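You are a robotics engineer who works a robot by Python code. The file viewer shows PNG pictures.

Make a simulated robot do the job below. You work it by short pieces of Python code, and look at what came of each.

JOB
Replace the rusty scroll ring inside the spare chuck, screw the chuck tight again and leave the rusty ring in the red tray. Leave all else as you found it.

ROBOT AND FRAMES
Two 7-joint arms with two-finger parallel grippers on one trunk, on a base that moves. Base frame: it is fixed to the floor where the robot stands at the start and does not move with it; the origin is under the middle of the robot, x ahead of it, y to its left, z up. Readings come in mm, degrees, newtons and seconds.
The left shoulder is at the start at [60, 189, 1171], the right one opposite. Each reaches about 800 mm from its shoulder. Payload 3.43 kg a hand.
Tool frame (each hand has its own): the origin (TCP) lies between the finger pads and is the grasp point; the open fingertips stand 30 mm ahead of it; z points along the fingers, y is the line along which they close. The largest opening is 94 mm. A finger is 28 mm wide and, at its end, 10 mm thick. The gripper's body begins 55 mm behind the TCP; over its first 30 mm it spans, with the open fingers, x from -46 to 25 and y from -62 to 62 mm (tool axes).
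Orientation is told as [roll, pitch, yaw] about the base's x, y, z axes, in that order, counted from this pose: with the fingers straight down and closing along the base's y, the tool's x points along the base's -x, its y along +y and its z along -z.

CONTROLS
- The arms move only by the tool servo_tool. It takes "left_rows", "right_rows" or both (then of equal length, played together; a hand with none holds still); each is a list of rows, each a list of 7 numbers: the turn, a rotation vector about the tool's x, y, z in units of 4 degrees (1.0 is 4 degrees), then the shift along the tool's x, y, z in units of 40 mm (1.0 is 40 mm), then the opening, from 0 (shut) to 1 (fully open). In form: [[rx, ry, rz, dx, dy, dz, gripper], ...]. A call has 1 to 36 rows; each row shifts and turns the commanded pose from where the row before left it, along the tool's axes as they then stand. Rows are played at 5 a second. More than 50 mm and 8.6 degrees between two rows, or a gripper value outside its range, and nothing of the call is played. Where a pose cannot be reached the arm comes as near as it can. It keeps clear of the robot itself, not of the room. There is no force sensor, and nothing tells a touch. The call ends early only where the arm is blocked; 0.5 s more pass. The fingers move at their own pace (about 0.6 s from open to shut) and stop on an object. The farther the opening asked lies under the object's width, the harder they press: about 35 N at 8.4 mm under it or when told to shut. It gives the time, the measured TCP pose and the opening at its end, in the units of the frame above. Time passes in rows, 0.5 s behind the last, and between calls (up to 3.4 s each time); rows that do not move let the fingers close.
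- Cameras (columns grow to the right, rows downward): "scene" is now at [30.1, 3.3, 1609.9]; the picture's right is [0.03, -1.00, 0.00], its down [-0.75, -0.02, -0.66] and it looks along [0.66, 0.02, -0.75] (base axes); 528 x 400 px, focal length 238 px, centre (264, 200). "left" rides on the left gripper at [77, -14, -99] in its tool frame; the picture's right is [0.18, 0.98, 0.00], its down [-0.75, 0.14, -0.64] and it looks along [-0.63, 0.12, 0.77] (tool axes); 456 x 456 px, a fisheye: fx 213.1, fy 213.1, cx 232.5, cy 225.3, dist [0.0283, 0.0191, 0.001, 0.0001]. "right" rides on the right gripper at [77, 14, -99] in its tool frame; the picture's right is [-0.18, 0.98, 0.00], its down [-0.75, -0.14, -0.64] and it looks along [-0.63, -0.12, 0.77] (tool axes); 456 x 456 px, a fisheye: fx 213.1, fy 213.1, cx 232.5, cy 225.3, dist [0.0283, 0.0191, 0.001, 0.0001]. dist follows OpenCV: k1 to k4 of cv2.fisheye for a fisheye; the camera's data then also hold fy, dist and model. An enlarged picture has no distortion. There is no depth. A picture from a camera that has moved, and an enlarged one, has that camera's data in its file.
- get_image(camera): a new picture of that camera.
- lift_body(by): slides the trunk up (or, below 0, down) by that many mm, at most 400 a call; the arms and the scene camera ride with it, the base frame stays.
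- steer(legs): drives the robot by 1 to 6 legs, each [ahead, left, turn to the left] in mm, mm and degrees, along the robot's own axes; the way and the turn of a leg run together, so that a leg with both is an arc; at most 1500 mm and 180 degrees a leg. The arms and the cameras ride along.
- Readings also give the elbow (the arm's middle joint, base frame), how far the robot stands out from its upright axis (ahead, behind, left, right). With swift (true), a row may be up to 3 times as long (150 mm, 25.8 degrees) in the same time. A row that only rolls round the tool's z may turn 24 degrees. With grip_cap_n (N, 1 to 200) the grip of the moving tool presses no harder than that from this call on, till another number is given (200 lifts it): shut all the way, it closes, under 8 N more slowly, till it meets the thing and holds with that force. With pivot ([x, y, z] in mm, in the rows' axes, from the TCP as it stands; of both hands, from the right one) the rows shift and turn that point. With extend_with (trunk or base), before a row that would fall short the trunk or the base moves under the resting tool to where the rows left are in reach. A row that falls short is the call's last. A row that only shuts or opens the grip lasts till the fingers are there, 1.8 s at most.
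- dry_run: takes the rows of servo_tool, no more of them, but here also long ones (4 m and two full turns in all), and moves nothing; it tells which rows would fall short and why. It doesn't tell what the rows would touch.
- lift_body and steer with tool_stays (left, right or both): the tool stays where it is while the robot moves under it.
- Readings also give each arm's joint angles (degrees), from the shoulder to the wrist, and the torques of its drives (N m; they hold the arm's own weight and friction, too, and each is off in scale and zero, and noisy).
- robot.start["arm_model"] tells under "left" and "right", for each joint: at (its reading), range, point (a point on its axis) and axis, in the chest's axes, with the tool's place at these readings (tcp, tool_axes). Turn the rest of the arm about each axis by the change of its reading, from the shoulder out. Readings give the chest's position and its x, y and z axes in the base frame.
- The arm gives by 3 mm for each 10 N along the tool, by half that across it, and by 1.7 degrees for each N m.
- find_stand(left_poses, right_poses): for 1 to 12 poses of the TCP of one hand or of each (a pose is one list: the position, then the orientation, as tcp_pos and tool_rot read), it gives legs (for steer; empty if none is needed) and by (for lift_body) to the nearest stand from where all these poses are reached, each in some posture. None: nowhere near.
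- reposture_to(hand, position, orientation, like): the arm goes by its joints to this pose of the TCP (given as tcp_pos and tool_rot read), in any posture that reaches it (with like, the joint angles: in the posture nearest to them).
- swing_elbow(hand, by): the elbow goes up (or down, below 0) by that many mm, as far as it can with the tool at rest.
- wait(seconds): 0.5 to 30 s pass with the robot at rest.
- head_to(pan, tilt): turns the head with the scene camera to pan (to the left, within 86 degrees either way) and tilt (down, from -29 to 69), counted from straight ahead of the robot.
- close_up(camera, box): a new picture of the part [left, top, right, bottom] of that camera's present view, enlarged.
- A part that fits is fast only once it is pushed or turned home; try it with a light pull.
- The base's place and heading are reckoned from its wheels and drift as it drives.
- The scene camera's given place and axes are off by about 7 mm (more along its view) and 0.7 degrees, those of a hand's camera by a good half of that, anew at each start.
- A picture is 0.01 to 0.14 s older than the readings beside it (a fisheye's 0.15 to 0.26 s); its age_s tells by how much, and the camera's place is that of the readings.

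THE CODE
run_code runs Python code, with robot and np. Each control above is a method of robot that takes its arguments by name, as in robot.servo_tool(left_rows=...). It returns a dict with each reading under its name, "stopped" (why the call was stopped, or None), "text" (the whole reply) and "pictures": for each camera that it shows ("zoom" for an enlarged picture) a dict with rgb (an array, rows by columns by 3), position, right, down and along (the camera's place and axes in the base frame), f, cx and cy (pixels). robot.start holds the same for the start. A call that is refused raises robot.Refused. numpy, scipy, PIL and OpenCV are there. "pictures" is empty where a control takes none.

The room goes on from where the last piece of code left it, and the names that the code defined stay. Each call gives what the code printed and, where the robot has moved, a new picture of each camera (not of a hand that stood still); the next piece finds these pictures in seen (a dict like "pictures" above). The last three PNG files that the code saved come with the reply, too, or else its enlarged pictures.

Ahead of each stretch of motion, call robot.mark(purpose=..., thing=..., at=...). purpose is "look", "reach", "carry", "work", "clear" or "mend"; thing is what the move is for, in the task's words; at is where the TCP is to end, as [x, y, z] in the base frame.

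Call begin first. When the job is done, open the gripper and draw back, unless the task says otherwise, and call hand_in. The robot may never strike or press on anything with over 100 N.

Request:
begin()

```text
The code runs in /workdir/runs/start0.
time_s: 0.0
left_tcp_pos: [434.4, 237.2, 1128.2]
left_tool_rot: [0.0, 0.1, 0.0]
left_gripper_width: 94.0
left_joint angles: [7.2, 17.1, 3.1, 104.8, 0.0, 55.0, -7.2]
left_joint torques: [-0.22, -7.04, -8.64, -5.64, -0.07, 0.08, -0.03]
left_elbow: [192.8, 203.1, 1459.7]
right_tcp_pos: [325.9, -127.7, 1095.9]
right_tool_rot: [0.0, 0.1, 0.1]
right_gripper_width: 94.0
right_joint angles: [-12.9, 0.2, 10.8, 127.0, 0.0, 42.0, 12.9]
right_joint torques: [-0.05, -6.49, -5.96, -3.78, 0.01, -0.01, -0.02]
right_elbow: [123.3, -175.3, 1480.4]
trunk travel left (down, up): [-743.0, 247.0]
robot x, y, heading: [0.7, -0.7, -0.1]
stands out: [480.0, 230.0, 298.0, 267.0]
chest position: [1.9, -0.1, 1170.2]
chest axes: [[1.0, 0.0, -0.0011], [0.0, 1.0, -0.0003], [0.0011, 0.0003, 1.0]]
head pan, tilt: [1.8, 48.8]
at 0 s; pictures: scene, right, left
```

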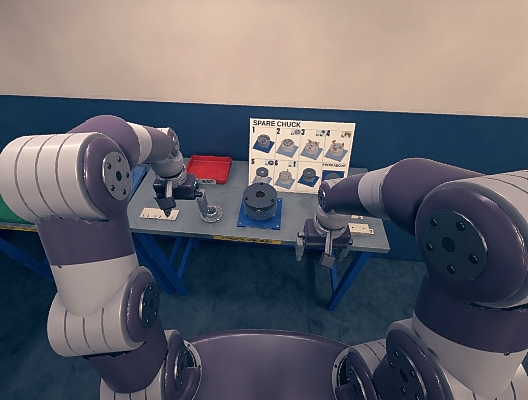

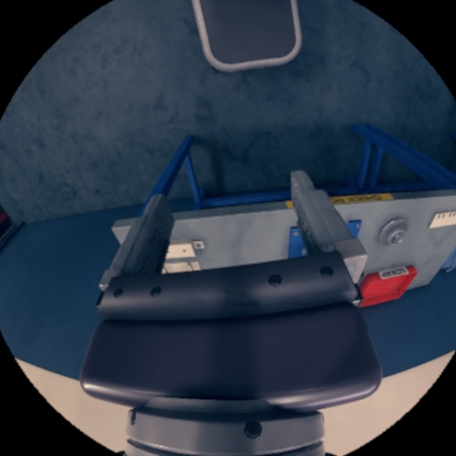

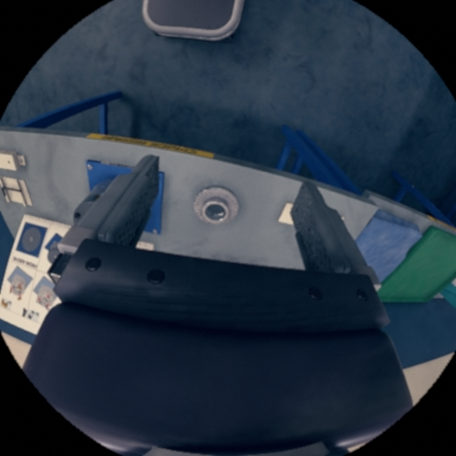

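```python
import numpy as np, cv2
from PIL import Image
print(robot.start.keys())
r=robot.close_up(camera="scene", box=[240,110,364,200])
print(r['text'])
Image.fromarray(r['pictures']['zoom']['rgb']).save('a.png')
print({k:v for k,v in r['pictures']['zoom'].items() if k!='rgb'}, r['pictures']['zoom']['rgb'].shape)
r=robot.close_up(camera="scene", box=[130,150,290,250])
Image.fromarray(r['pictures']['zoom']['rgb']).save('b.png')
r=robot.close_up(camera="scene", box=[240,160,400,260])
Image.fromarray(r['pictures']['zoom']['rgb']).save('c.png')
print(robot.start['arm_model'])
```

```text
dict_keys(['stopped', 'text', 'time_s', 'left_tcp_pos', 'left_tool_rot', 'left_gripper_width', 'left_joint angles', 'left_joint torques', 'left_elbow', 'right_tcp_pos', 'right_tool_rot', 'right_gripper_width', 'right_joint angles', 'right_joint torques', 'right_elbow', 'trunk travel left (down, up)', 'robot x, y, heading', 'stands out', 'chest position', 'chest axes', 'head pan, tilt', 'pictures', 'arm_model'])
4.26 times; it has an f, cx and cy of its own
{'position': array([  30.1,    3.3, 1609.9]), 'right': array([ 3.170e-02, -9.995e-01,  2.000e-04]), 'down': array([-0.7522, -0.024 , -0.6585]), 'along': array([ 0.6582,  0.0207, -0.7526]), 'f': 1014.7, 'cx': 102.2, 'cy': 391.6, 'age_s': 0.028} (400, 528, 3)
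{'left': {'at': [7.23, 17.07, 3.09, 104.82, -0.01, 55.01, -7.23], 'range': [[-129.0, 129.0], [-18.0, 155.0], [-26.0, 95.0], [2.0, 147.0], [-164.0, 164.0], [-115.0, 55.0], [-172.0, 172.0]], 'point': [[58.8, 188.6, -99.5], [58.7, 188.5, 0.5], [104.8, 194.4, 152.3], [191.2, 205.3, 289.5], [281.3, 216.7, 268.4], [430.9, 235.7, 163.1], [431.0, 235.8, 93.1]], 'axis': [[-0.0011, -0.0003, 1.0], [-0.1259, 0.992, 0.0001], [-0.1259, 0.992, 0.0001], [-0.1259, 0.992, 0.0001], [-0.8134, -0.1033, 0.5724], [-0.1258, 0.9921, 0.0002], [-0.0012, -0.0004, 1.0]], 'slides': [False, False, False, False, False, False, False], 'tcp': [431.2, 235.8, -41.9], 'tool_axes': [[-1.0, 0.0001, -0.0012], [0.0001, 1.0, 0.0004], [0.0012, 0.0004, -1.0]]}, 'right': {'at': [-12.85, 0.16, 10.78, 127.04, -0.01, 42.03, 12.86], 'range': [[-129.0, 129.0], [-18.0, 155.0], [-26.0, 95.0], [2.0, 147.0], [-164.0, 164.0], [-115.0, 55.0], [-172.0, 172.0]], 'point': [[58.8, -189.1, -99.6], [58.7, -189.1, 0.4], [59.0, -189.1, 159.2], [121.4, -174.8, 308.5], [203.0, -156.2, 267.5], [323.2, -128.8, 131.0], [323.2, -128.8, 61.0]], 'axis': [[0.0011, 0.0003, -1.0], [-0.2224, 0.975, 0.0], [-0.2224, 0.975, 0.0], [-0.2224, 0.975, 0.0], [0.6534, 0.1491, -0.7422], [-0.2225, 0.9749, -0.0001], [0.001, 0.0001, -1.0]], 'slides': [False, False, False, False, False, False, False], 'tcp': [323.4, -128.8, -74.0], 'tool_axes': [[-1.0, 0.0, -0.001], [0.0, 1.0, 0.0001], [0.001, 0.0001, -1.0]]}}
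at 0 s; pictures: a.png, b.png, c.png
```

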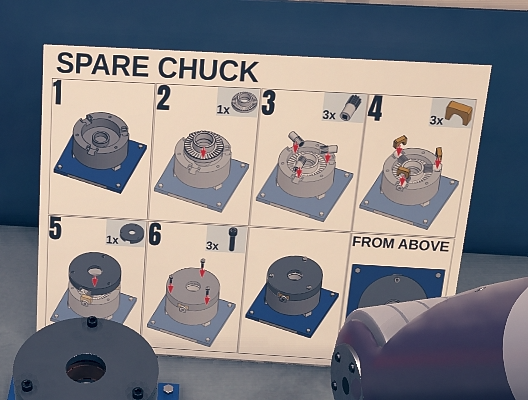

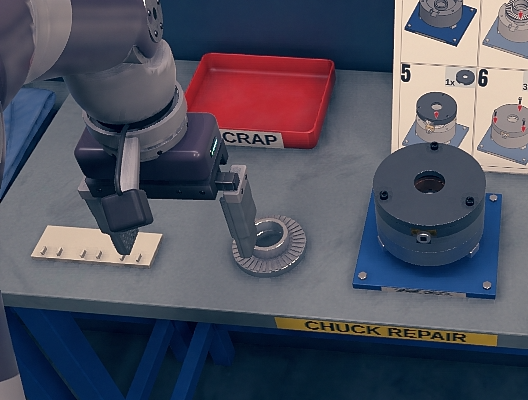

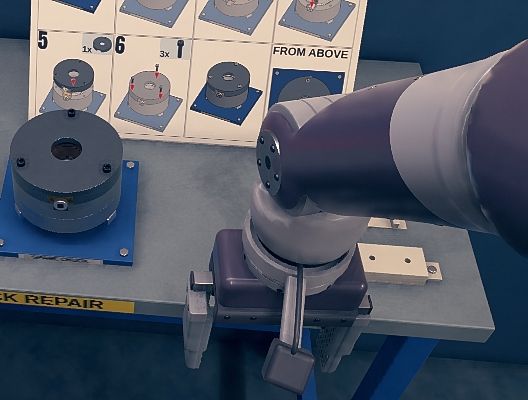

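```python
def zoom(cam, box, name=None, scale=2):
    r=robot.close_up(camera=cam, box=[float(b) for b in box])
    p=r['pictures']['zoom']
    if name:
        im=Image.fromarray(p['rgb'])
        if scale!=1: im=im.resize((int(im.width*scale),int(im.height*scale)),Image.LANCZOS)
        im.save(name)
    return p
p=zoom('scene',[246,122,312,172],'a.png')
p=zoom('scene',[296,122,362,172],'b.png')
p=zoom('scene',[246,152,312,202],'c.png')
```

```text
at 0 s; pictures: a.png, b.png, c.png
```

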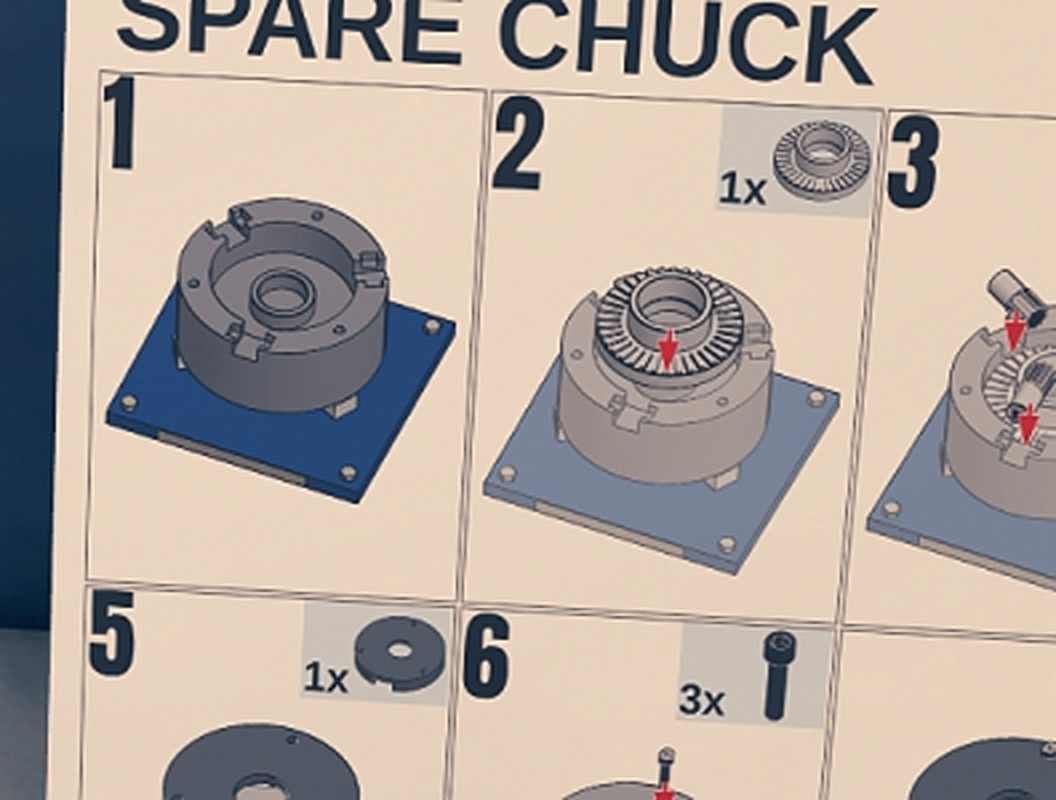

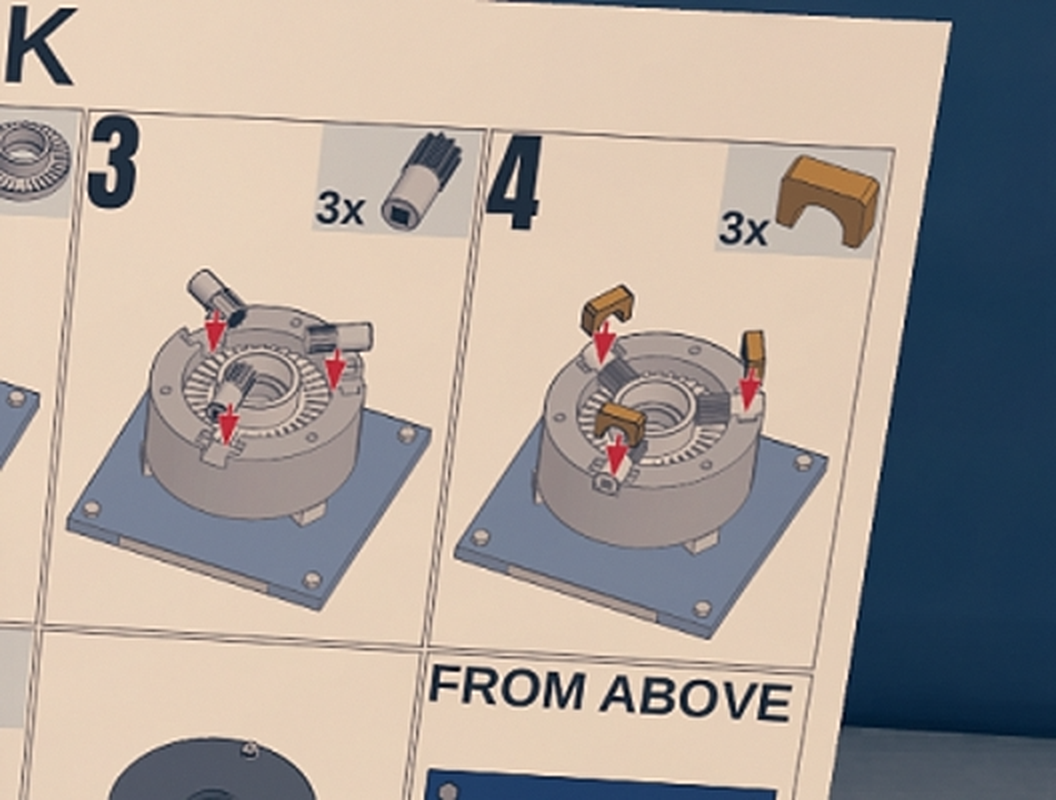

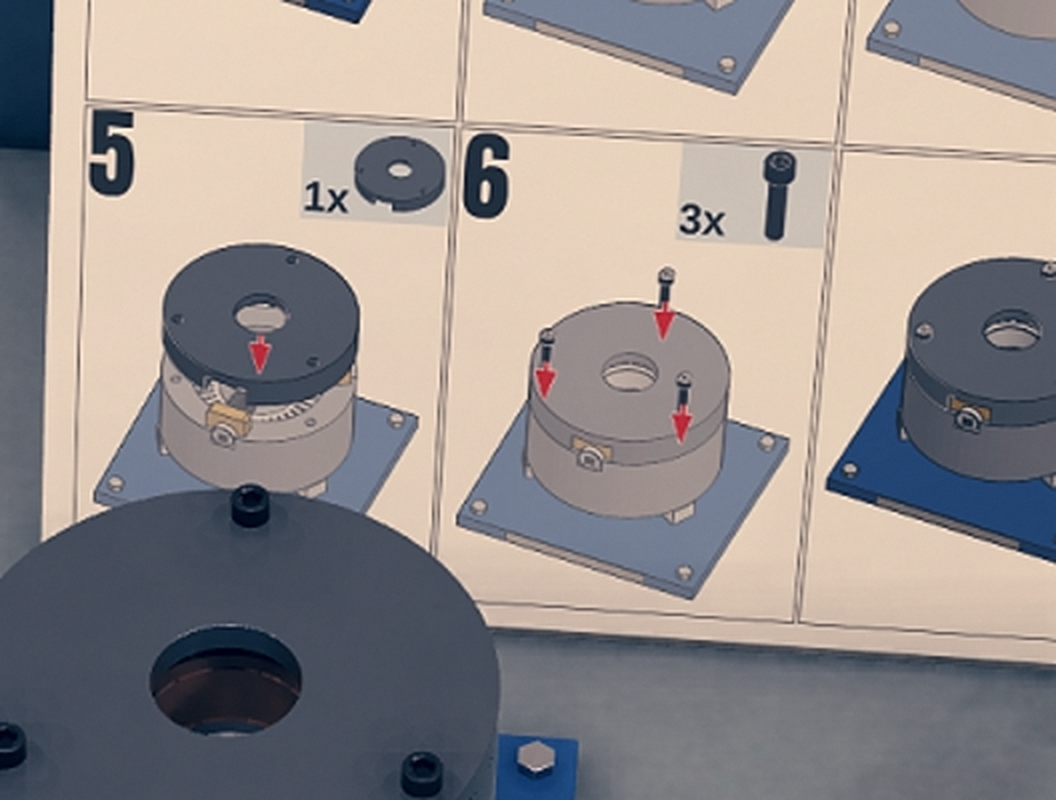

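```python
p=zoom('scene',[226,175,296,235],'a.png')
p=zoom('scene',[135,185,225,235],'b.png')
p=zoom('right',[110,190,230,290],'c.png')
```

```text
at 0 s; pictures: a.png, b.png, c.png
```

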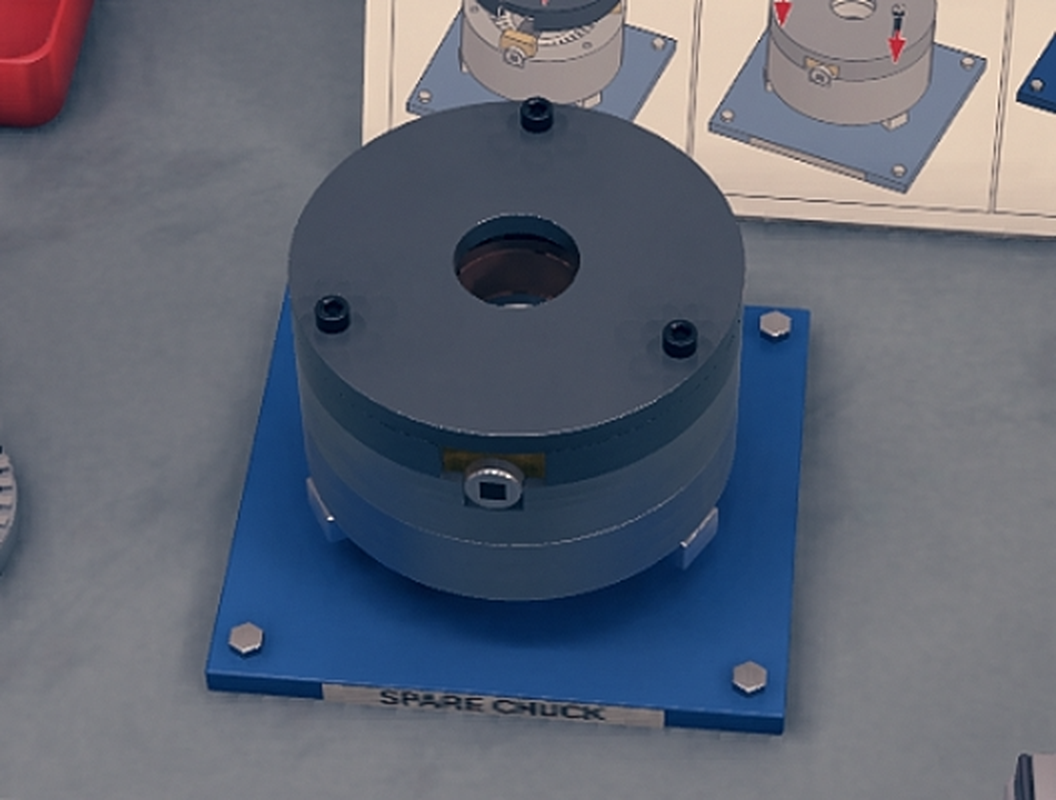

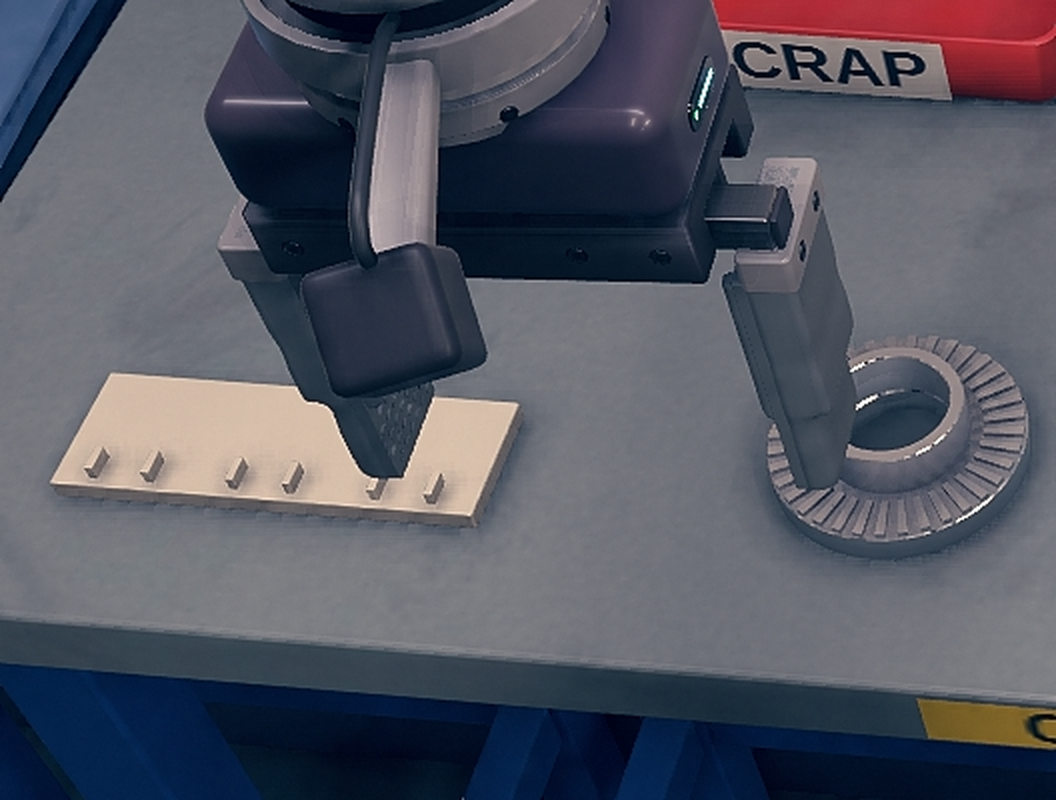

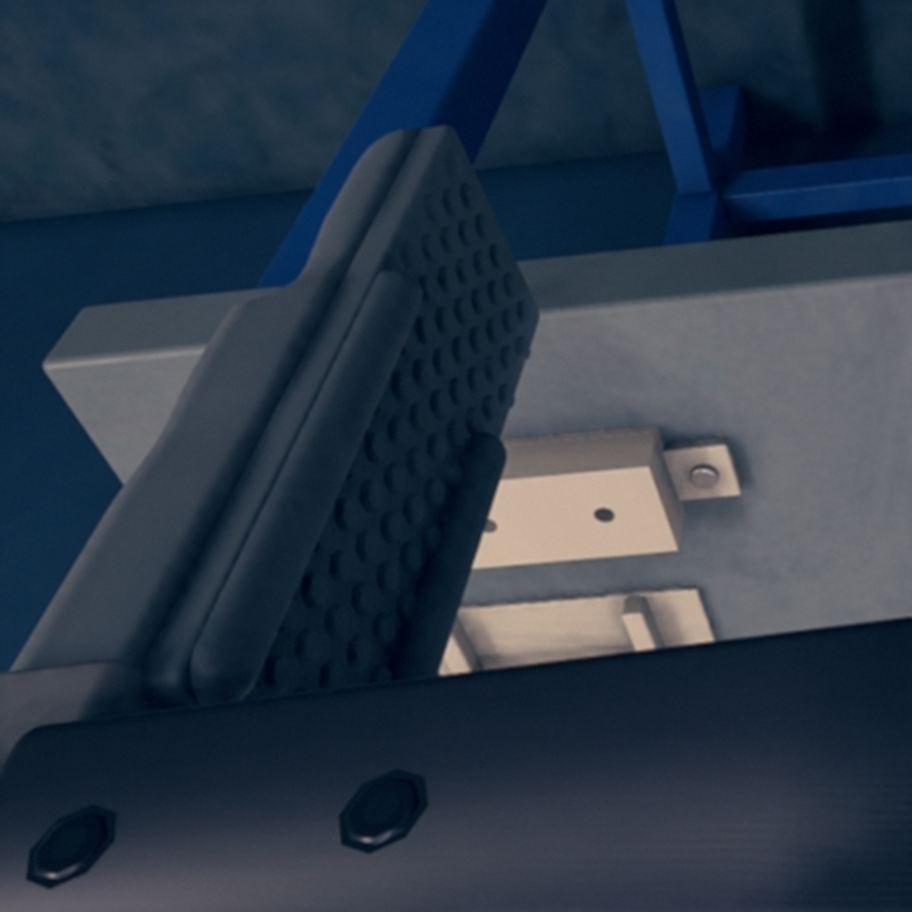

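```python
p=zoom('left',[0,135,90,225],'a.png')
p=zoom('left',[0,200,130,330],'b.png')
p=zoom('scene',[325,195,395,255],'c.png')
```

```text
at 0 s; pictures: a.png, b.png, c.png
```

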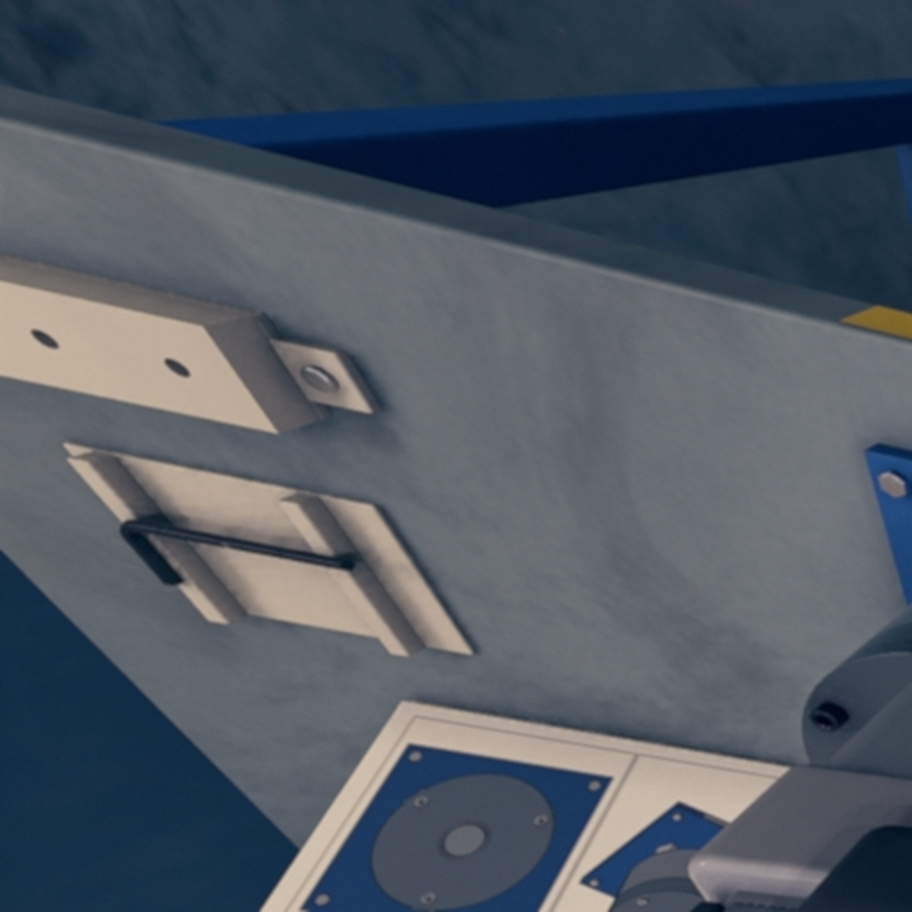

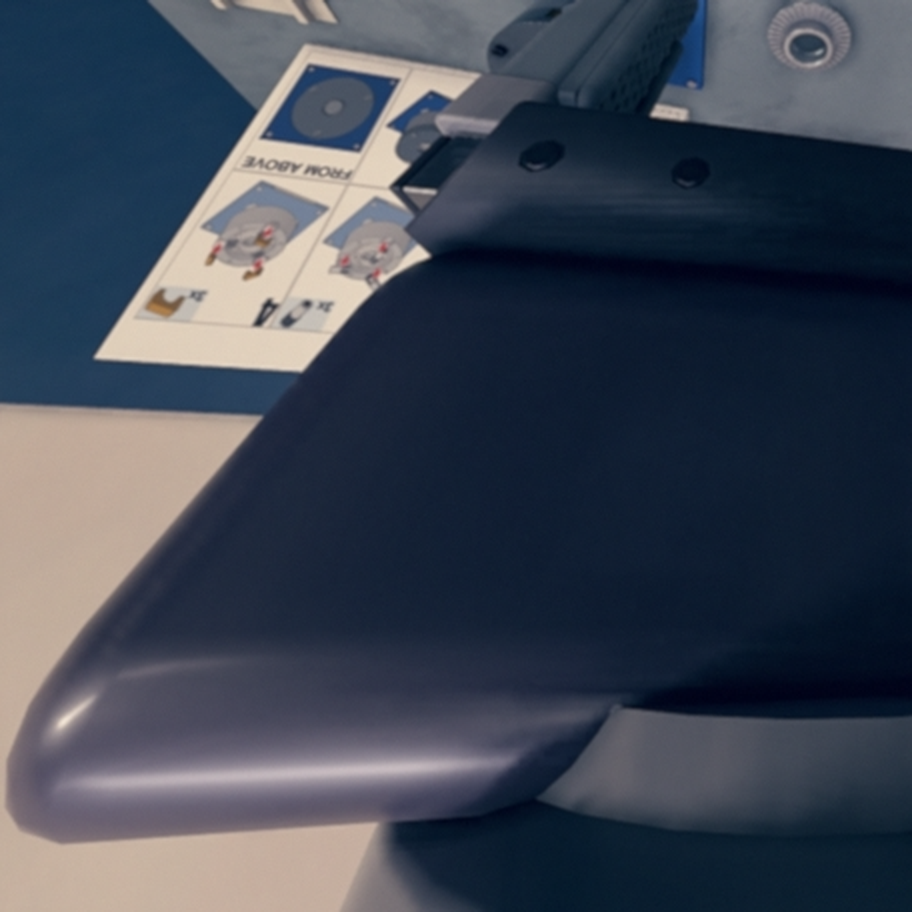

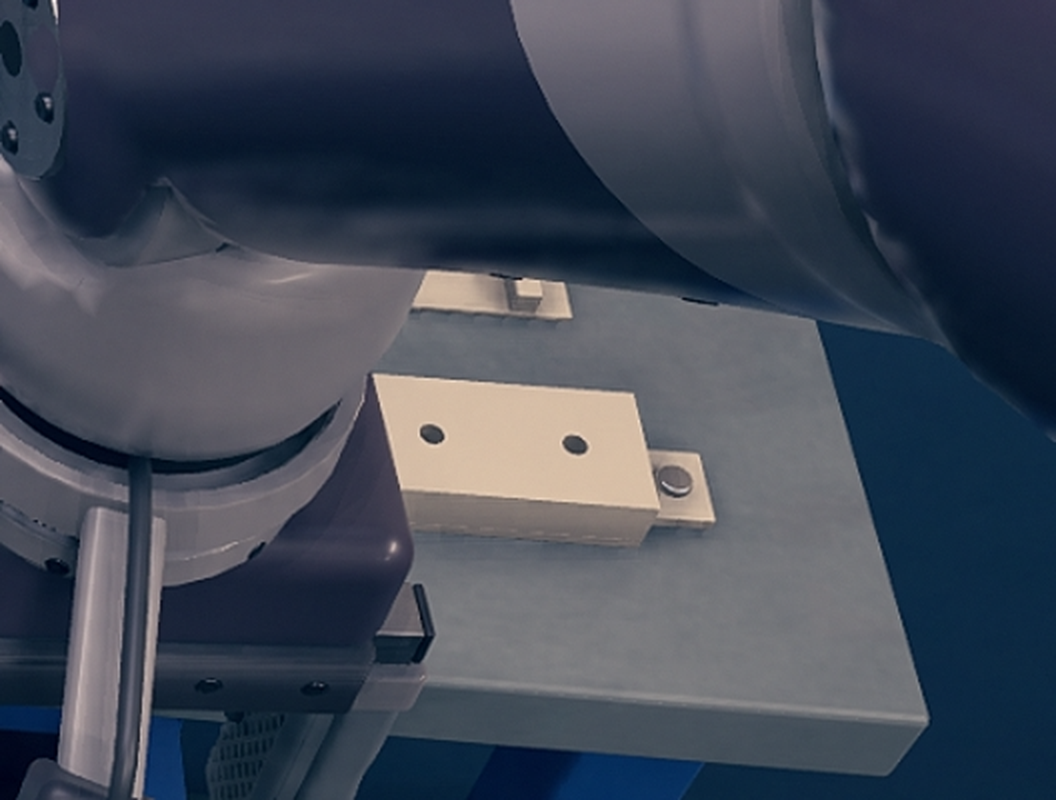

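```python
from scipy.spatial.transform import Rotation as Rot
from scipy.optimize import least_squares
np.set_printoptions(precision=2, suppress=True, linewidth=150)
Z={}
def Zm(key, cam, box, scale=2, name=None):
    p=zoom(cam,box,None)
    p=dict(p); p['scale']=scale; Z[key]=p
    im=Image.fromarray(p['rgb']); im=im.resize((int(im.width*scale),int(im.height*scale)),Image.LANCZOS); im.save(name or key+'.png')
    return p
def ray(p,u,v):
    s=p.get('scale',1)
    u=(u+0.5)/s-0.5 if False else u/s; v=v/s
    x=(u-p['cx'])/p['f']; y=(v-p['cy'])/p.get('fy',p['f'])
    if 'dist' in p and p.get('model','')!='pinhole' and np.any(p['dist']):
        td=np.hypot(x,y); k=p['dist']; t=td
        for _ in range(20): t=td/(1+k[0]*t**2+k[1]*t**4+k[2]*t**6+k[3]*t**8)
        d=np.array([x/td*np.sin(t),y/td*np.sin(t),np.cos(t)])
    else: d=np.array([x,y,1.])
    w=d[0]*np.array(p['right'])+d[1]*np.array(p['down'])+d[2]*np.array(p['along'])
    return np.array(p['position'],float), w/np.linalg.norm(w)
def onz(p,u,v,z):
    o,d=ray(p,u,v); return o+d*(z-o[2])/d[2]
def tri(*obs):
    A=np.zeros((3,3)); b=np.zeros(3); R=[]
    for p,u,v in obs:
        o,d=ray(p,u,v); M=np.eye(3)-np.outer(d,d); A+=M; b+=M@o; R.append((o,M))
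    X=np.linalg.solve(A,b)
    return X, np.array([np.linalg.norm(M@(X-o)) for o,M in R])
def proj(p,X):
    X=np.atleast_2d(X)-np.array(p['position']); c=np.stack([X@p['right'],X@p['down'],X@p['along']],1)
    if 'dist' in p and np.any(p['dist']):
        r=np.hypot(c[:,0],c[:,1]); t=np.arctan2(r,c[:,2]); k=p['dist']; td=t*(1+k[0]*t**2+k[1]*t**4+k[2]*t**6+k[3]*t**8)
        x=c[:,0]/r*td; y=c[:,1]/r*td
    else: x=c[:,0]/c[:,2]; y=c[:,1]/c[:,2]
    s=p.get('scale',1)
    return np.stack([(x*p['f']+p['cx'])*s,(y*p.get('fy',p['f'])+p['cy'])*s],1)
p=Zm('s0','scene',[190,175,296,245])
p=Zm('l0','left',[70,135,250,260])
print({k:v for k,v in p.items() if k!='rgb'})
p=Zm('r0','right',[275,185,425,300])
print({k:v for k,v in robot.start['pictures']['left'].items() if k!='rgb'})
```

```text
{'position': array([ 357. ,  220.7, 1226. ]), 'right': array([-0.18,  0.98,  0.  ]), 'down': array([0.75, 0.14, 0.64]), 'along': array([ 0.63,  0.12, -0.77]), 'f': 424.1, 'cx': 419.0, 'cy': 302.0, 'age_s': 0.229, 'scale': 2}
{'position': array([ 357. ,  220.7, 1226. ]), 'right': array([-0.18,  0.98,  0.  ]), 'down': array([0.75, 0.14, 0.64]), 'along': array([ 0.63,  0.12, -0.77]), 'f': 213.1, 'cx': 232.5, 'cy': 225.3, 'fy': 213.1, 'dist': array([0.03, 0.02, 0.  , 0.  ]), 'model': 'fisheye', 'age_s': 0.229}
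at 0 s; pictures: s0.png, l0.png, r0.png
```

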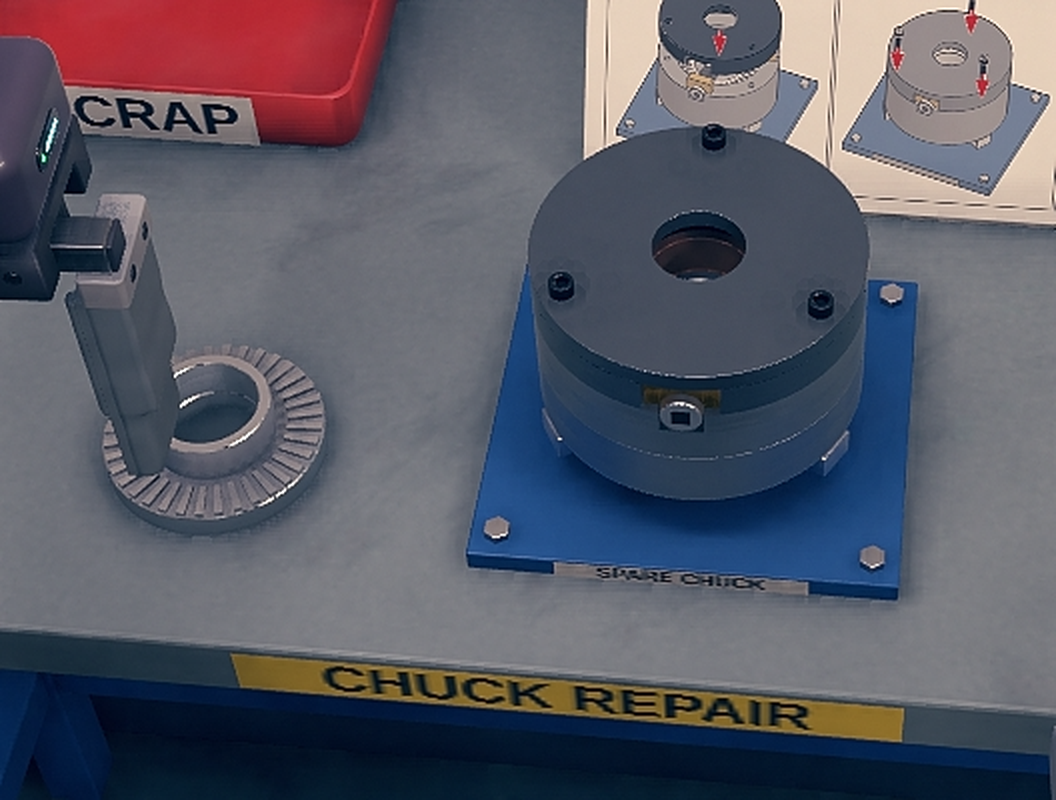

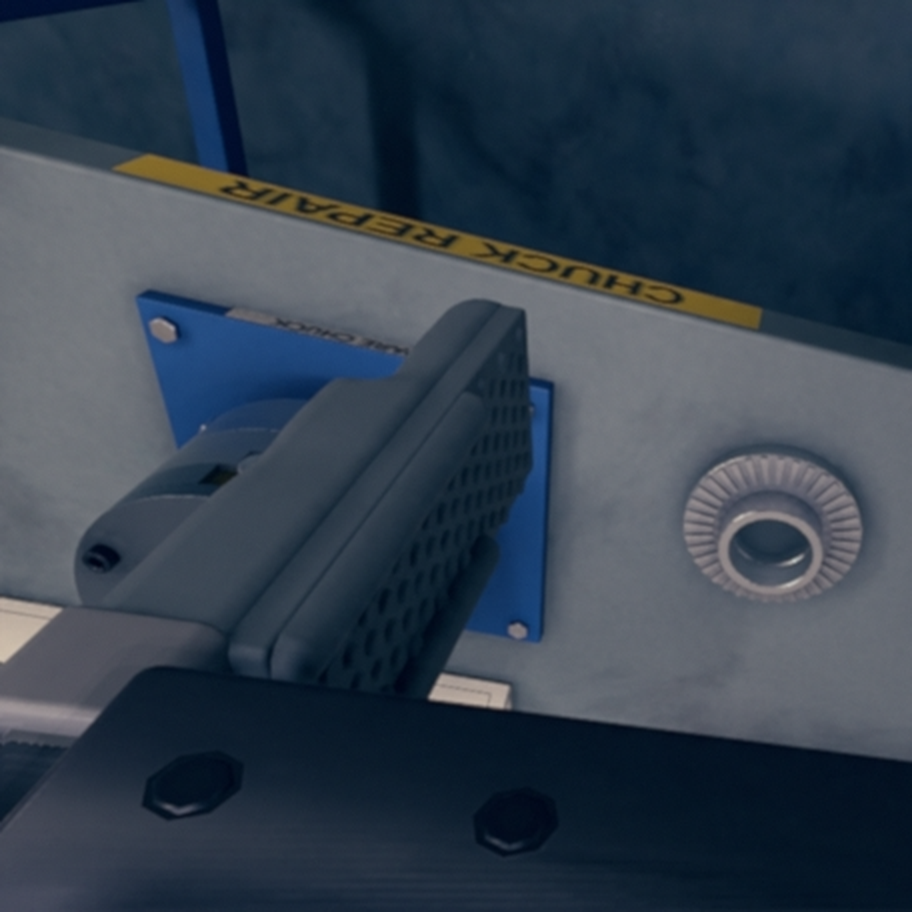

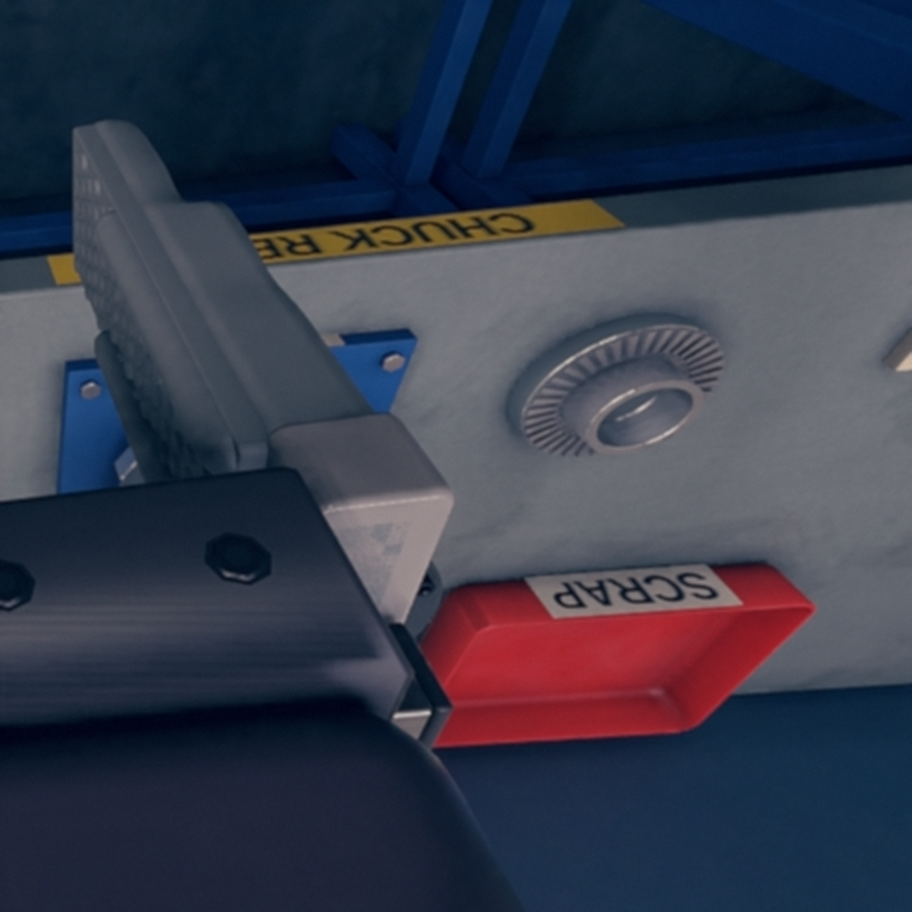

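```python
s,l,r=Z['s0'],Z['l0'],Z['r0']
print('boltFR',tri((s,872,556),(l,163,328),(r,90,390)))
print('boltFL',tri((s,496,527),(r,392,362)))
print('hub',tri((s,218,402),(l,771,552),(r,645,416)))
print('labL',tri((s,231,654),(l,759,330),(r,625,227)))
print('labR',tri((s,904,709),(l,113,168),(r,56,286)))
print('screwR',tri((s,821,299),(l,96,560)))
print(s['right'].tolist(), l['right'].tolist(), l['position'].tolist())
```

```text
boltFR (array([548.97, -34.17, 877.25]), array([4.28, 2.31, 6.38]))
boltFL (array([563.69, 110.3 , 871.65]), array([4.99, 4.99]))
hub (array([611.4 , 230.06, 883.7 ]), array([6.06, 4.23, 4.66]))
labL (array([516.52, 211.03, 849.31]), array([3.76, 4.03, 6.73]))
labR (array([493.75, -46.15, 860.02]), array([4.36, 3.67, 7.81]))
screwR (array([585.74,  -8.84, 979.26]), array([1.89, 1.89]))
[0.0317, -0.9995, 0.0002] [-0.1829, 0.9831, 0.0012] [357.0, 220.7, 1226.0]
at 0 s; pictures: none, as the robot has not moved
```

```python
S0=robot.start['pictures']['scene']; L0=robot.start['pictures']['left']; R0=robot.start['pictures']['right']
for n,(u,v,z) in dict(rackL=(139,216,862),rackR=(176,220,862),rackRb=(180,210,862),trayFR=(225,184,857),trayBR=(231,157,885),trayBL=(191,155,885),cardL=(249,186,857),cardR=(340,195,857),blkR=(366,224,885),tabFR=(390,249,857),tabBL=(150,160,857),tabFL=(122,228,857)).items():
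    print(n,onz(S0,u,v,z))
print('base front',[onz(R0,u,v,z) for z in (200,300) for u,v in [(222,70),(290,62)]],[onz(L0,u,v,z) for z in (200,300) for u,v in [(160,35),(225,40)]])
print(tri((R0,215,66),(L0,153,30)),tri((R0,295,57),(L0,232,35)))
print('legs',onz(S0,332,310,0),onz(S0,183,294,0))
p=Zm('l1','left',[0,140,60,210]); p=Zm('r1','right',[150,225,226,301]); p=Zm('s1','scene',[100,200,400,400])
```

```text
rackL [584.81 513.25 862.  ]
rackR [570.11 362.27 862.  ]
rackRb [620.   359.86 862.  ]
trayFR [777.79 200.86 857.  ]
trayBR [933.12 190.23 885.  ]
trayBL [942.16 385.66 885.  ]
cardL [768.73  92.97 857.  ]
cardR [ 727.32 -299.97  857.  ]
blkR [ 557.74 -359.25  885.  ]
tabFR [ 471.29 -431.46  857.  ]
tabBL [932.06 592.9  857.  ]
tabFL [529.8  559.72 857.  ]
base front [array([ 219.59, -153.35,  200.  ]), array([225.51, 137.76, 200.  ]), array([ 222.49, -149.32,  300.  ]), array([227.82, 112.57, 300.  ])] [array([ 218.3 , -117.73,  200.  ]), array([212.35, 163.13, 200.  ]), array([231.82, -84.75, 300.  ]), array([226.44, 168.74, 300.  ])]
(array([ 188.13, -182.6 ,  119.17]), array([4.16, 4.16])) (array([190.33, 181.33, 151.01]), array([13.85, 13.85]))
legs [ 517.76 -416.64    0.  ] [587.78 561.4    0.  ]
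at 0 s; pictures: l1.png, r1.png, s1.png
```

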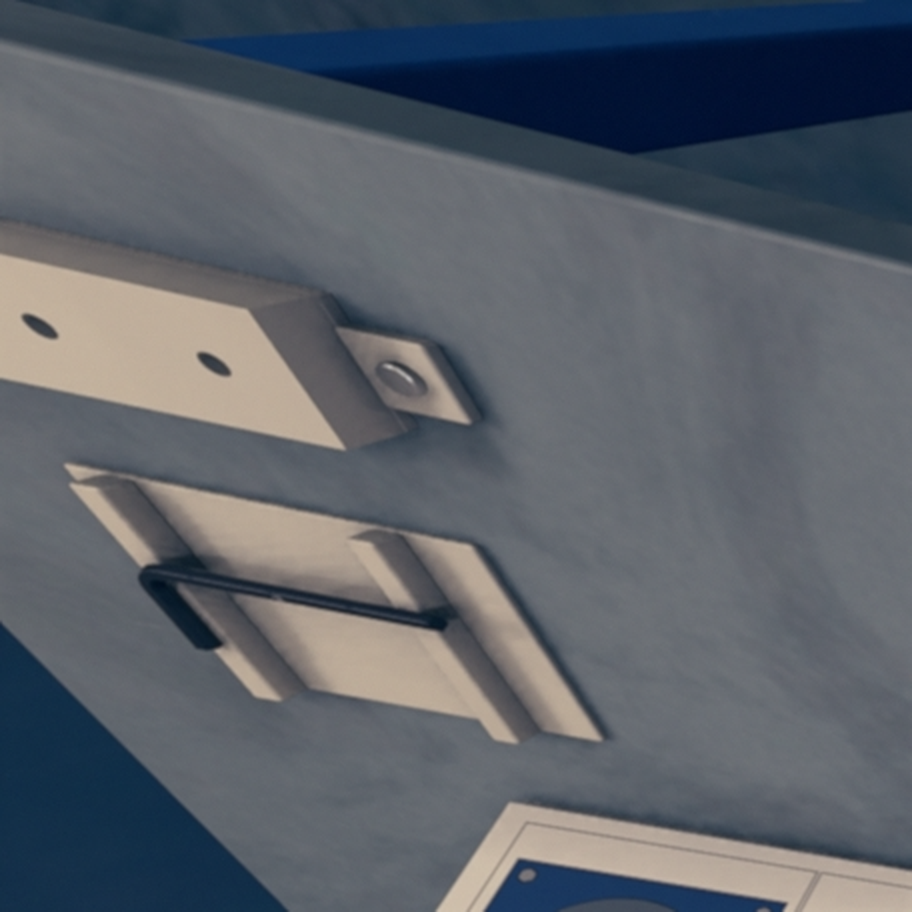

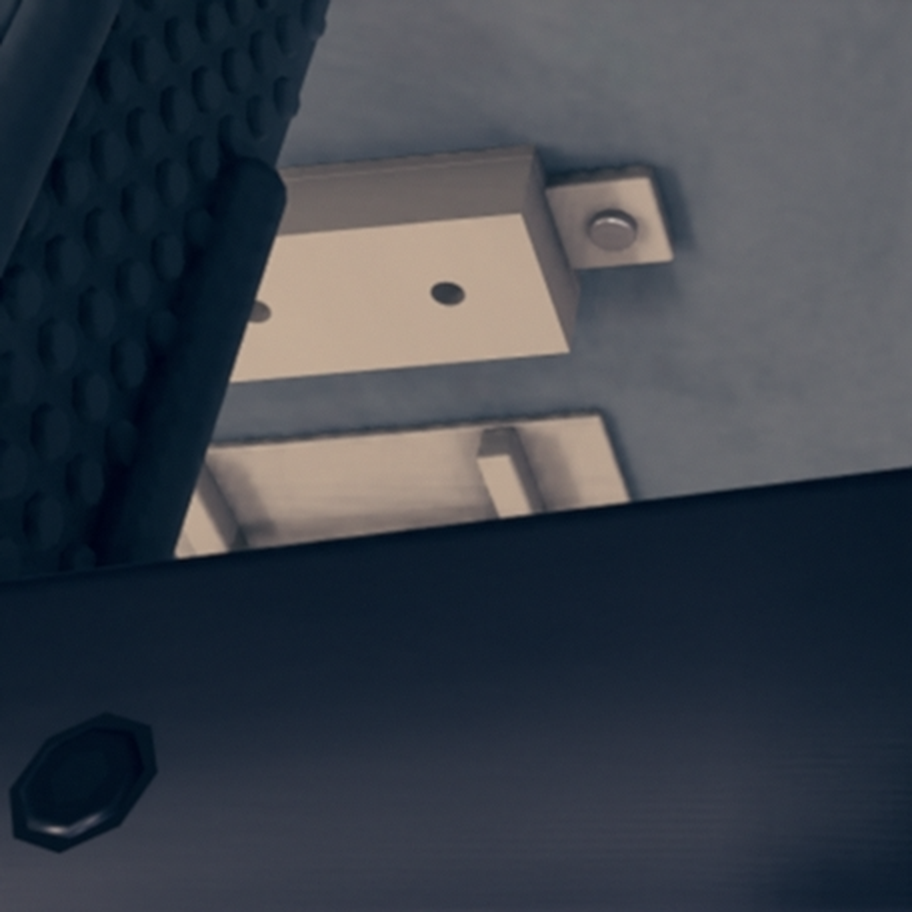

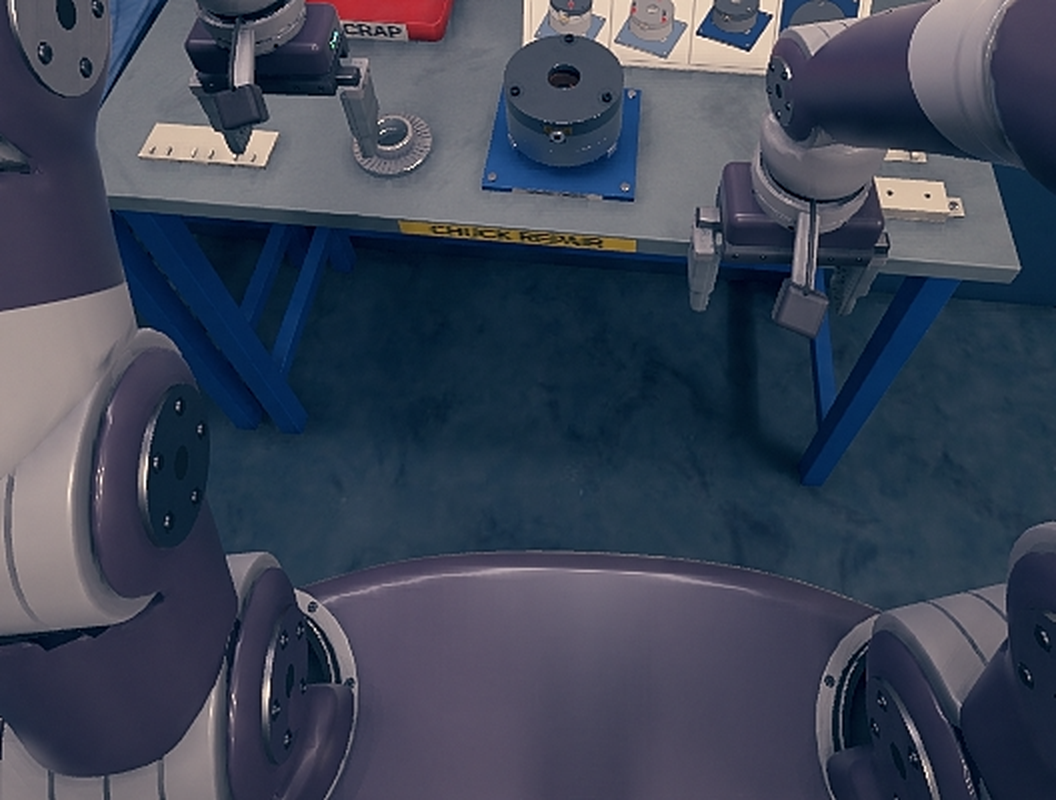

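```python
l1,r1=Z['l1'],Z['r1']
print('hole',tri((l1,214,364),(r1,448,293)), 'blkcorner',tri((l1,249,308),(r1,521,214)),'rail',tri((l1,350,538),(r1,478,456)), 'platecorner',tri((l1,475,545),(r1,600,415)))
for n,(u,v) in dict(bend=(148,575),tip=(445,623),short=(212,645)).items(): print(n,onz(l1,u,v,872))
print('chuck',onz(Z['s0'],699,245,975))
R0m=np.diag([-1.,1,-1])
def Rrpy(rpy): return Rot.from_euler('xyz',rpy,degrees=True).as_matrix()@R0m
def rpyR(R): return Rot.from_matrix(R@R0m).as_euler('xyz',degrees=True)
AM=robot.start['arm_model']
def fk(hand,q,allp=False):
    m=AM[hand]; R=np.eye(3); t=np.zeros(3); P=[];A=[]
    for i in range(7):
        a=np.array(m['axis'][i]); a/=np.linalg.norm(a); p=np.array(m['point'][i])
        P.append(R@p+t); A.append(R@a)
        Ri=Rot.from_rotvec(a*np.radians(q[i]-m['at'][i])).as_matrix()
        t=t+R@(p-Ri@p); R=R@Ri
    X=R@np.array(m['tcp'])+t; T=R@np.array(m['tool_axes']).T
    return (X,T,np.array(P),np.array(A)) if allp else (X,T)
def ik(hand,X,T,q0=None):
    m=AM[hand]; lo,hi=np.array(m['range']).T
    q0=np.clip(np.array(m['at'] if q0 is None else q0,float),lo+.1,hi-.1)
    def f(q):
        x,t=fk(hand,q); return np.r_[x-X,Rot.from_matrix(t@T.T).as_rotvec()*200,(q-q0)*0.002]
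    s=least_squares(f,q0,bounds=(lo,hi)); return s.x,np.linalg.norm(s.fun[:6])
for zc in (-380,-280,-200,-100,0):
    ok=[d for d in range(120,620,10) if ik('right',np.array([58.7+d,-189,zc]),Rrpy([0,0,0]))[1]<0.5]
    print(zc,ok[0],ok[-1])
```

```text
hole (array([ 544.1 , -270.51,  891.23]), array([3.78, 3.78])) blkcorner (array([ 526.37, -250.46,  890.68]), array([4.31, 4.31])) rail (array([ 602.25, -285.78,  881.5 ]), array([3.5, 3.5])) platecorner (array([ 604.36, -261.23,  872.22]), array([3.74, 3.74]))
bend [ 631.93 -369.96  872.  ]
tip [ 634.   -285.91  872.  ]
short [ 658.18 -370.77  872.  ]
chuck [611.61  35.46 975.  ]
-380 120 550
-280 120 550
-200 120 530
-100 170 460
Traceback (most recent call last):
  File "code8", line 26, in <module>
    print(zc,ok[0],ok[-1])
             ~~^^^
IndexError: list index out of range
at 0 s; pictures: none, as the robot has not moved
```

```python
robot.mark(purpose="reach", thing="stand at the bench in front of the spare chuck", at=[566,-80,1205])
r=robot.lift_body(by=110)
r=robot.steer(legs=[[250,70,-5]])
print(r['text'])
r=robot.head_to(pan=0,tilt=64)
print(r['text'])
```

```text
time_s: 4.4
left_tcp_pos: [699.6, 254.1, 1238.0]
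left_tool_rot: [0.1, 0.0, -5.0]
left_gripper_width: 94.0
left_joint angles: [7.2, 16.8, 3.2, 104.7, 0.0, 55.3, -7.3]
left_joint torques: [0.11, -7.33, -8.56, -5.6, -0.07, 0.06, -0.05]
left_elbow: [459.2, 247.0, 1567.5]
right_tcp_pos: [559.8, -98.8, 1206.4]
right_tool_rot: [0.0, 0.2, -5.1]
right_gripper_width: 94.0
right_joint angles: [-12.9, 0.4, 10.0, 127.4, 0.0, 42.3, 12.9]
right_joint torques: [-0.05, -6.78, -6.07, -3.63, 0.01, -0.02, 0.0]
right_elbow: [352.0, -126.3, 1589.4]
trunk travel left (down, up): [-852.0, 138.0]
robot x, y, heading: [247.8, 55.4, -5.0]
stands out: [479.0, 262.0, 299.0, 267.0]
chest position: [249.1, 58.9, 1279.0]
chest axes: [[0.996, -0.0894, -0.0011], [0.0894, 0.996, -0.0003], [0.0011, 0.0002, 1.0]]
head pan, tilt: [1.8, 48.8]
time_s: 5.6
left_tcp_pos: [700.0, 254.0, 1237.8]
left_tool_rot: [0.1, 0.0, -5.0]
left_gripper_width: 94.0
left_joint angles: [7.2, 16.9, 3.2, 104.6, 0.0, 55.3, -7.2]
left_joint torques: [-0.19, -7.2, -8.65, -5.56, -0.07, 0.08, -0.05]
left_elbow: [459.2, 247.0, 1567.5]
right_tcp_pos: [560.3, -98.9, 1206.3]
right_tool_rot: [0.0, 0.2, -5.1]
right_gripper_width: 94.0
right_joint angles: [-12.9, 0.5, 10.0, 127.3, 0.0, 42.3, 12.9]
right_joint torques: [0.03, -6.49, -5.88, -3.94, 0.01, 0.0, -0.05]
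right_elbow: [353.7, -125.5, 1587.0]
trunk travel left (down, up): [-852.0, 138.0]
robot x, y, heading: [247.7, 55.4, -5.0]
stands out: [480.0, 262.0, 298.0, 267.0]
chest position: [249.1, 58.9, 1279.0]
chest axes: [[0.996, -0.0894, -0.0011], [0.0894, 0.996, -0.0003], [0.0012, 0.0002, 1.0]]
head pan, tilt: [0.1, 63.9]
at 6 s; pictures: scene, right, left
```

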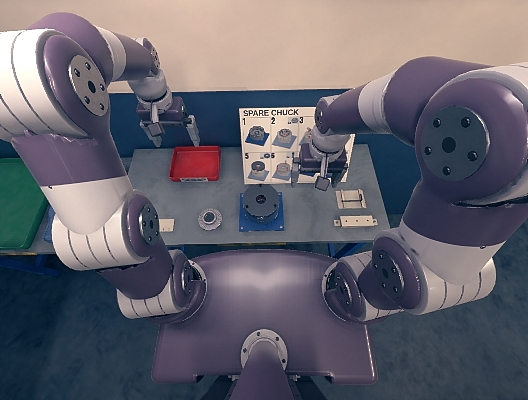

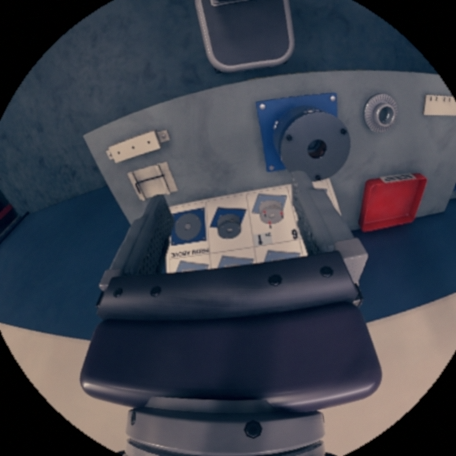

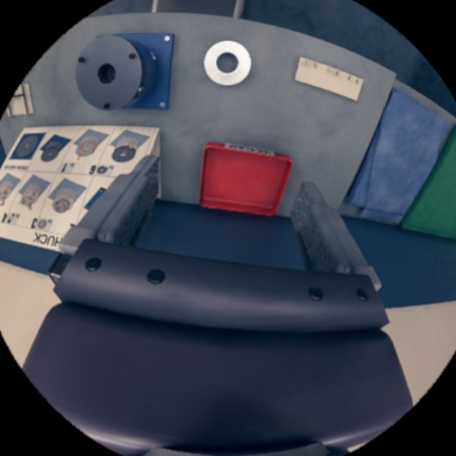

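```python
ST={'r':r}
def Zc(key,cam,X,mag=6,scale=2,src=None):
    """enlarged picture centred on a 3D point"""
    p0=robot.get_image(camera=cam)['pictures'][cam]
    u,v=proj(p0,np.array(X,float))[0]
    H,W=p0['rgb'].shape[:2]; w,h=W/mag/2,H/mag/2
    u=min(max(u,w),W-w); v=min(max(v,h),H-h)
    p=Zm(key,cam,[u-w,v-h,u+w,v+h],scale); p['cam']=cam
    return p
C=np.array([612,37,940.])
Zc('s2','scene',C,6); Zc('l2','left',C+[0,0,0],4); Zc('r2','right',C,4.3)
for k in ('s2','l2','r2'): print({a:b for a,b in Z[k].items() if a!='rgb'})
```

```text
{'position': array([ 258. ,   57.7, 1697.6]), 'right': array([-0.09, -1.  ,  0.  ]), 'down': array([-0.9 ,  0.08, -0.44]), 'along': array([ 0.44, -0.04, -0.9 ]), 'f': 1429.7, 'cx': 282.6, 'cy': 176.6, 'age_s': 0.043, 'scale': 2, 'cam': 'scene'}
{'position': array([ 622.8,  246.7, 1336.1]), 'right': array([-0.09,  1.  ,  0.  ]), 'down': array([0.77, 0.07, 0.64]), 'along': array([ 0.64,  0.06, -0.77]), 'f': 248.3, 'cx': 532.2, 'cy': 532.2, 'age_s': 0.244, 'scale': 2, 'cam': 'left'}
{'position': array([ 484.9,  -76.9, 1306.2]), 'right': array([ 0.27,  0.96, -0.  ]), 'down': array([ 0.74, -0.21,  0.64]), 'along': array([ 0.62, -0.17, -0.77]), 'f': 621.1, 'cx': -78.6, 'cy': 573.4, 'age_s': 0.189, 'scale': 2, 'cam': 'right'}
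at 6 s; pictures: s2.png, l2.png, r2.png
```

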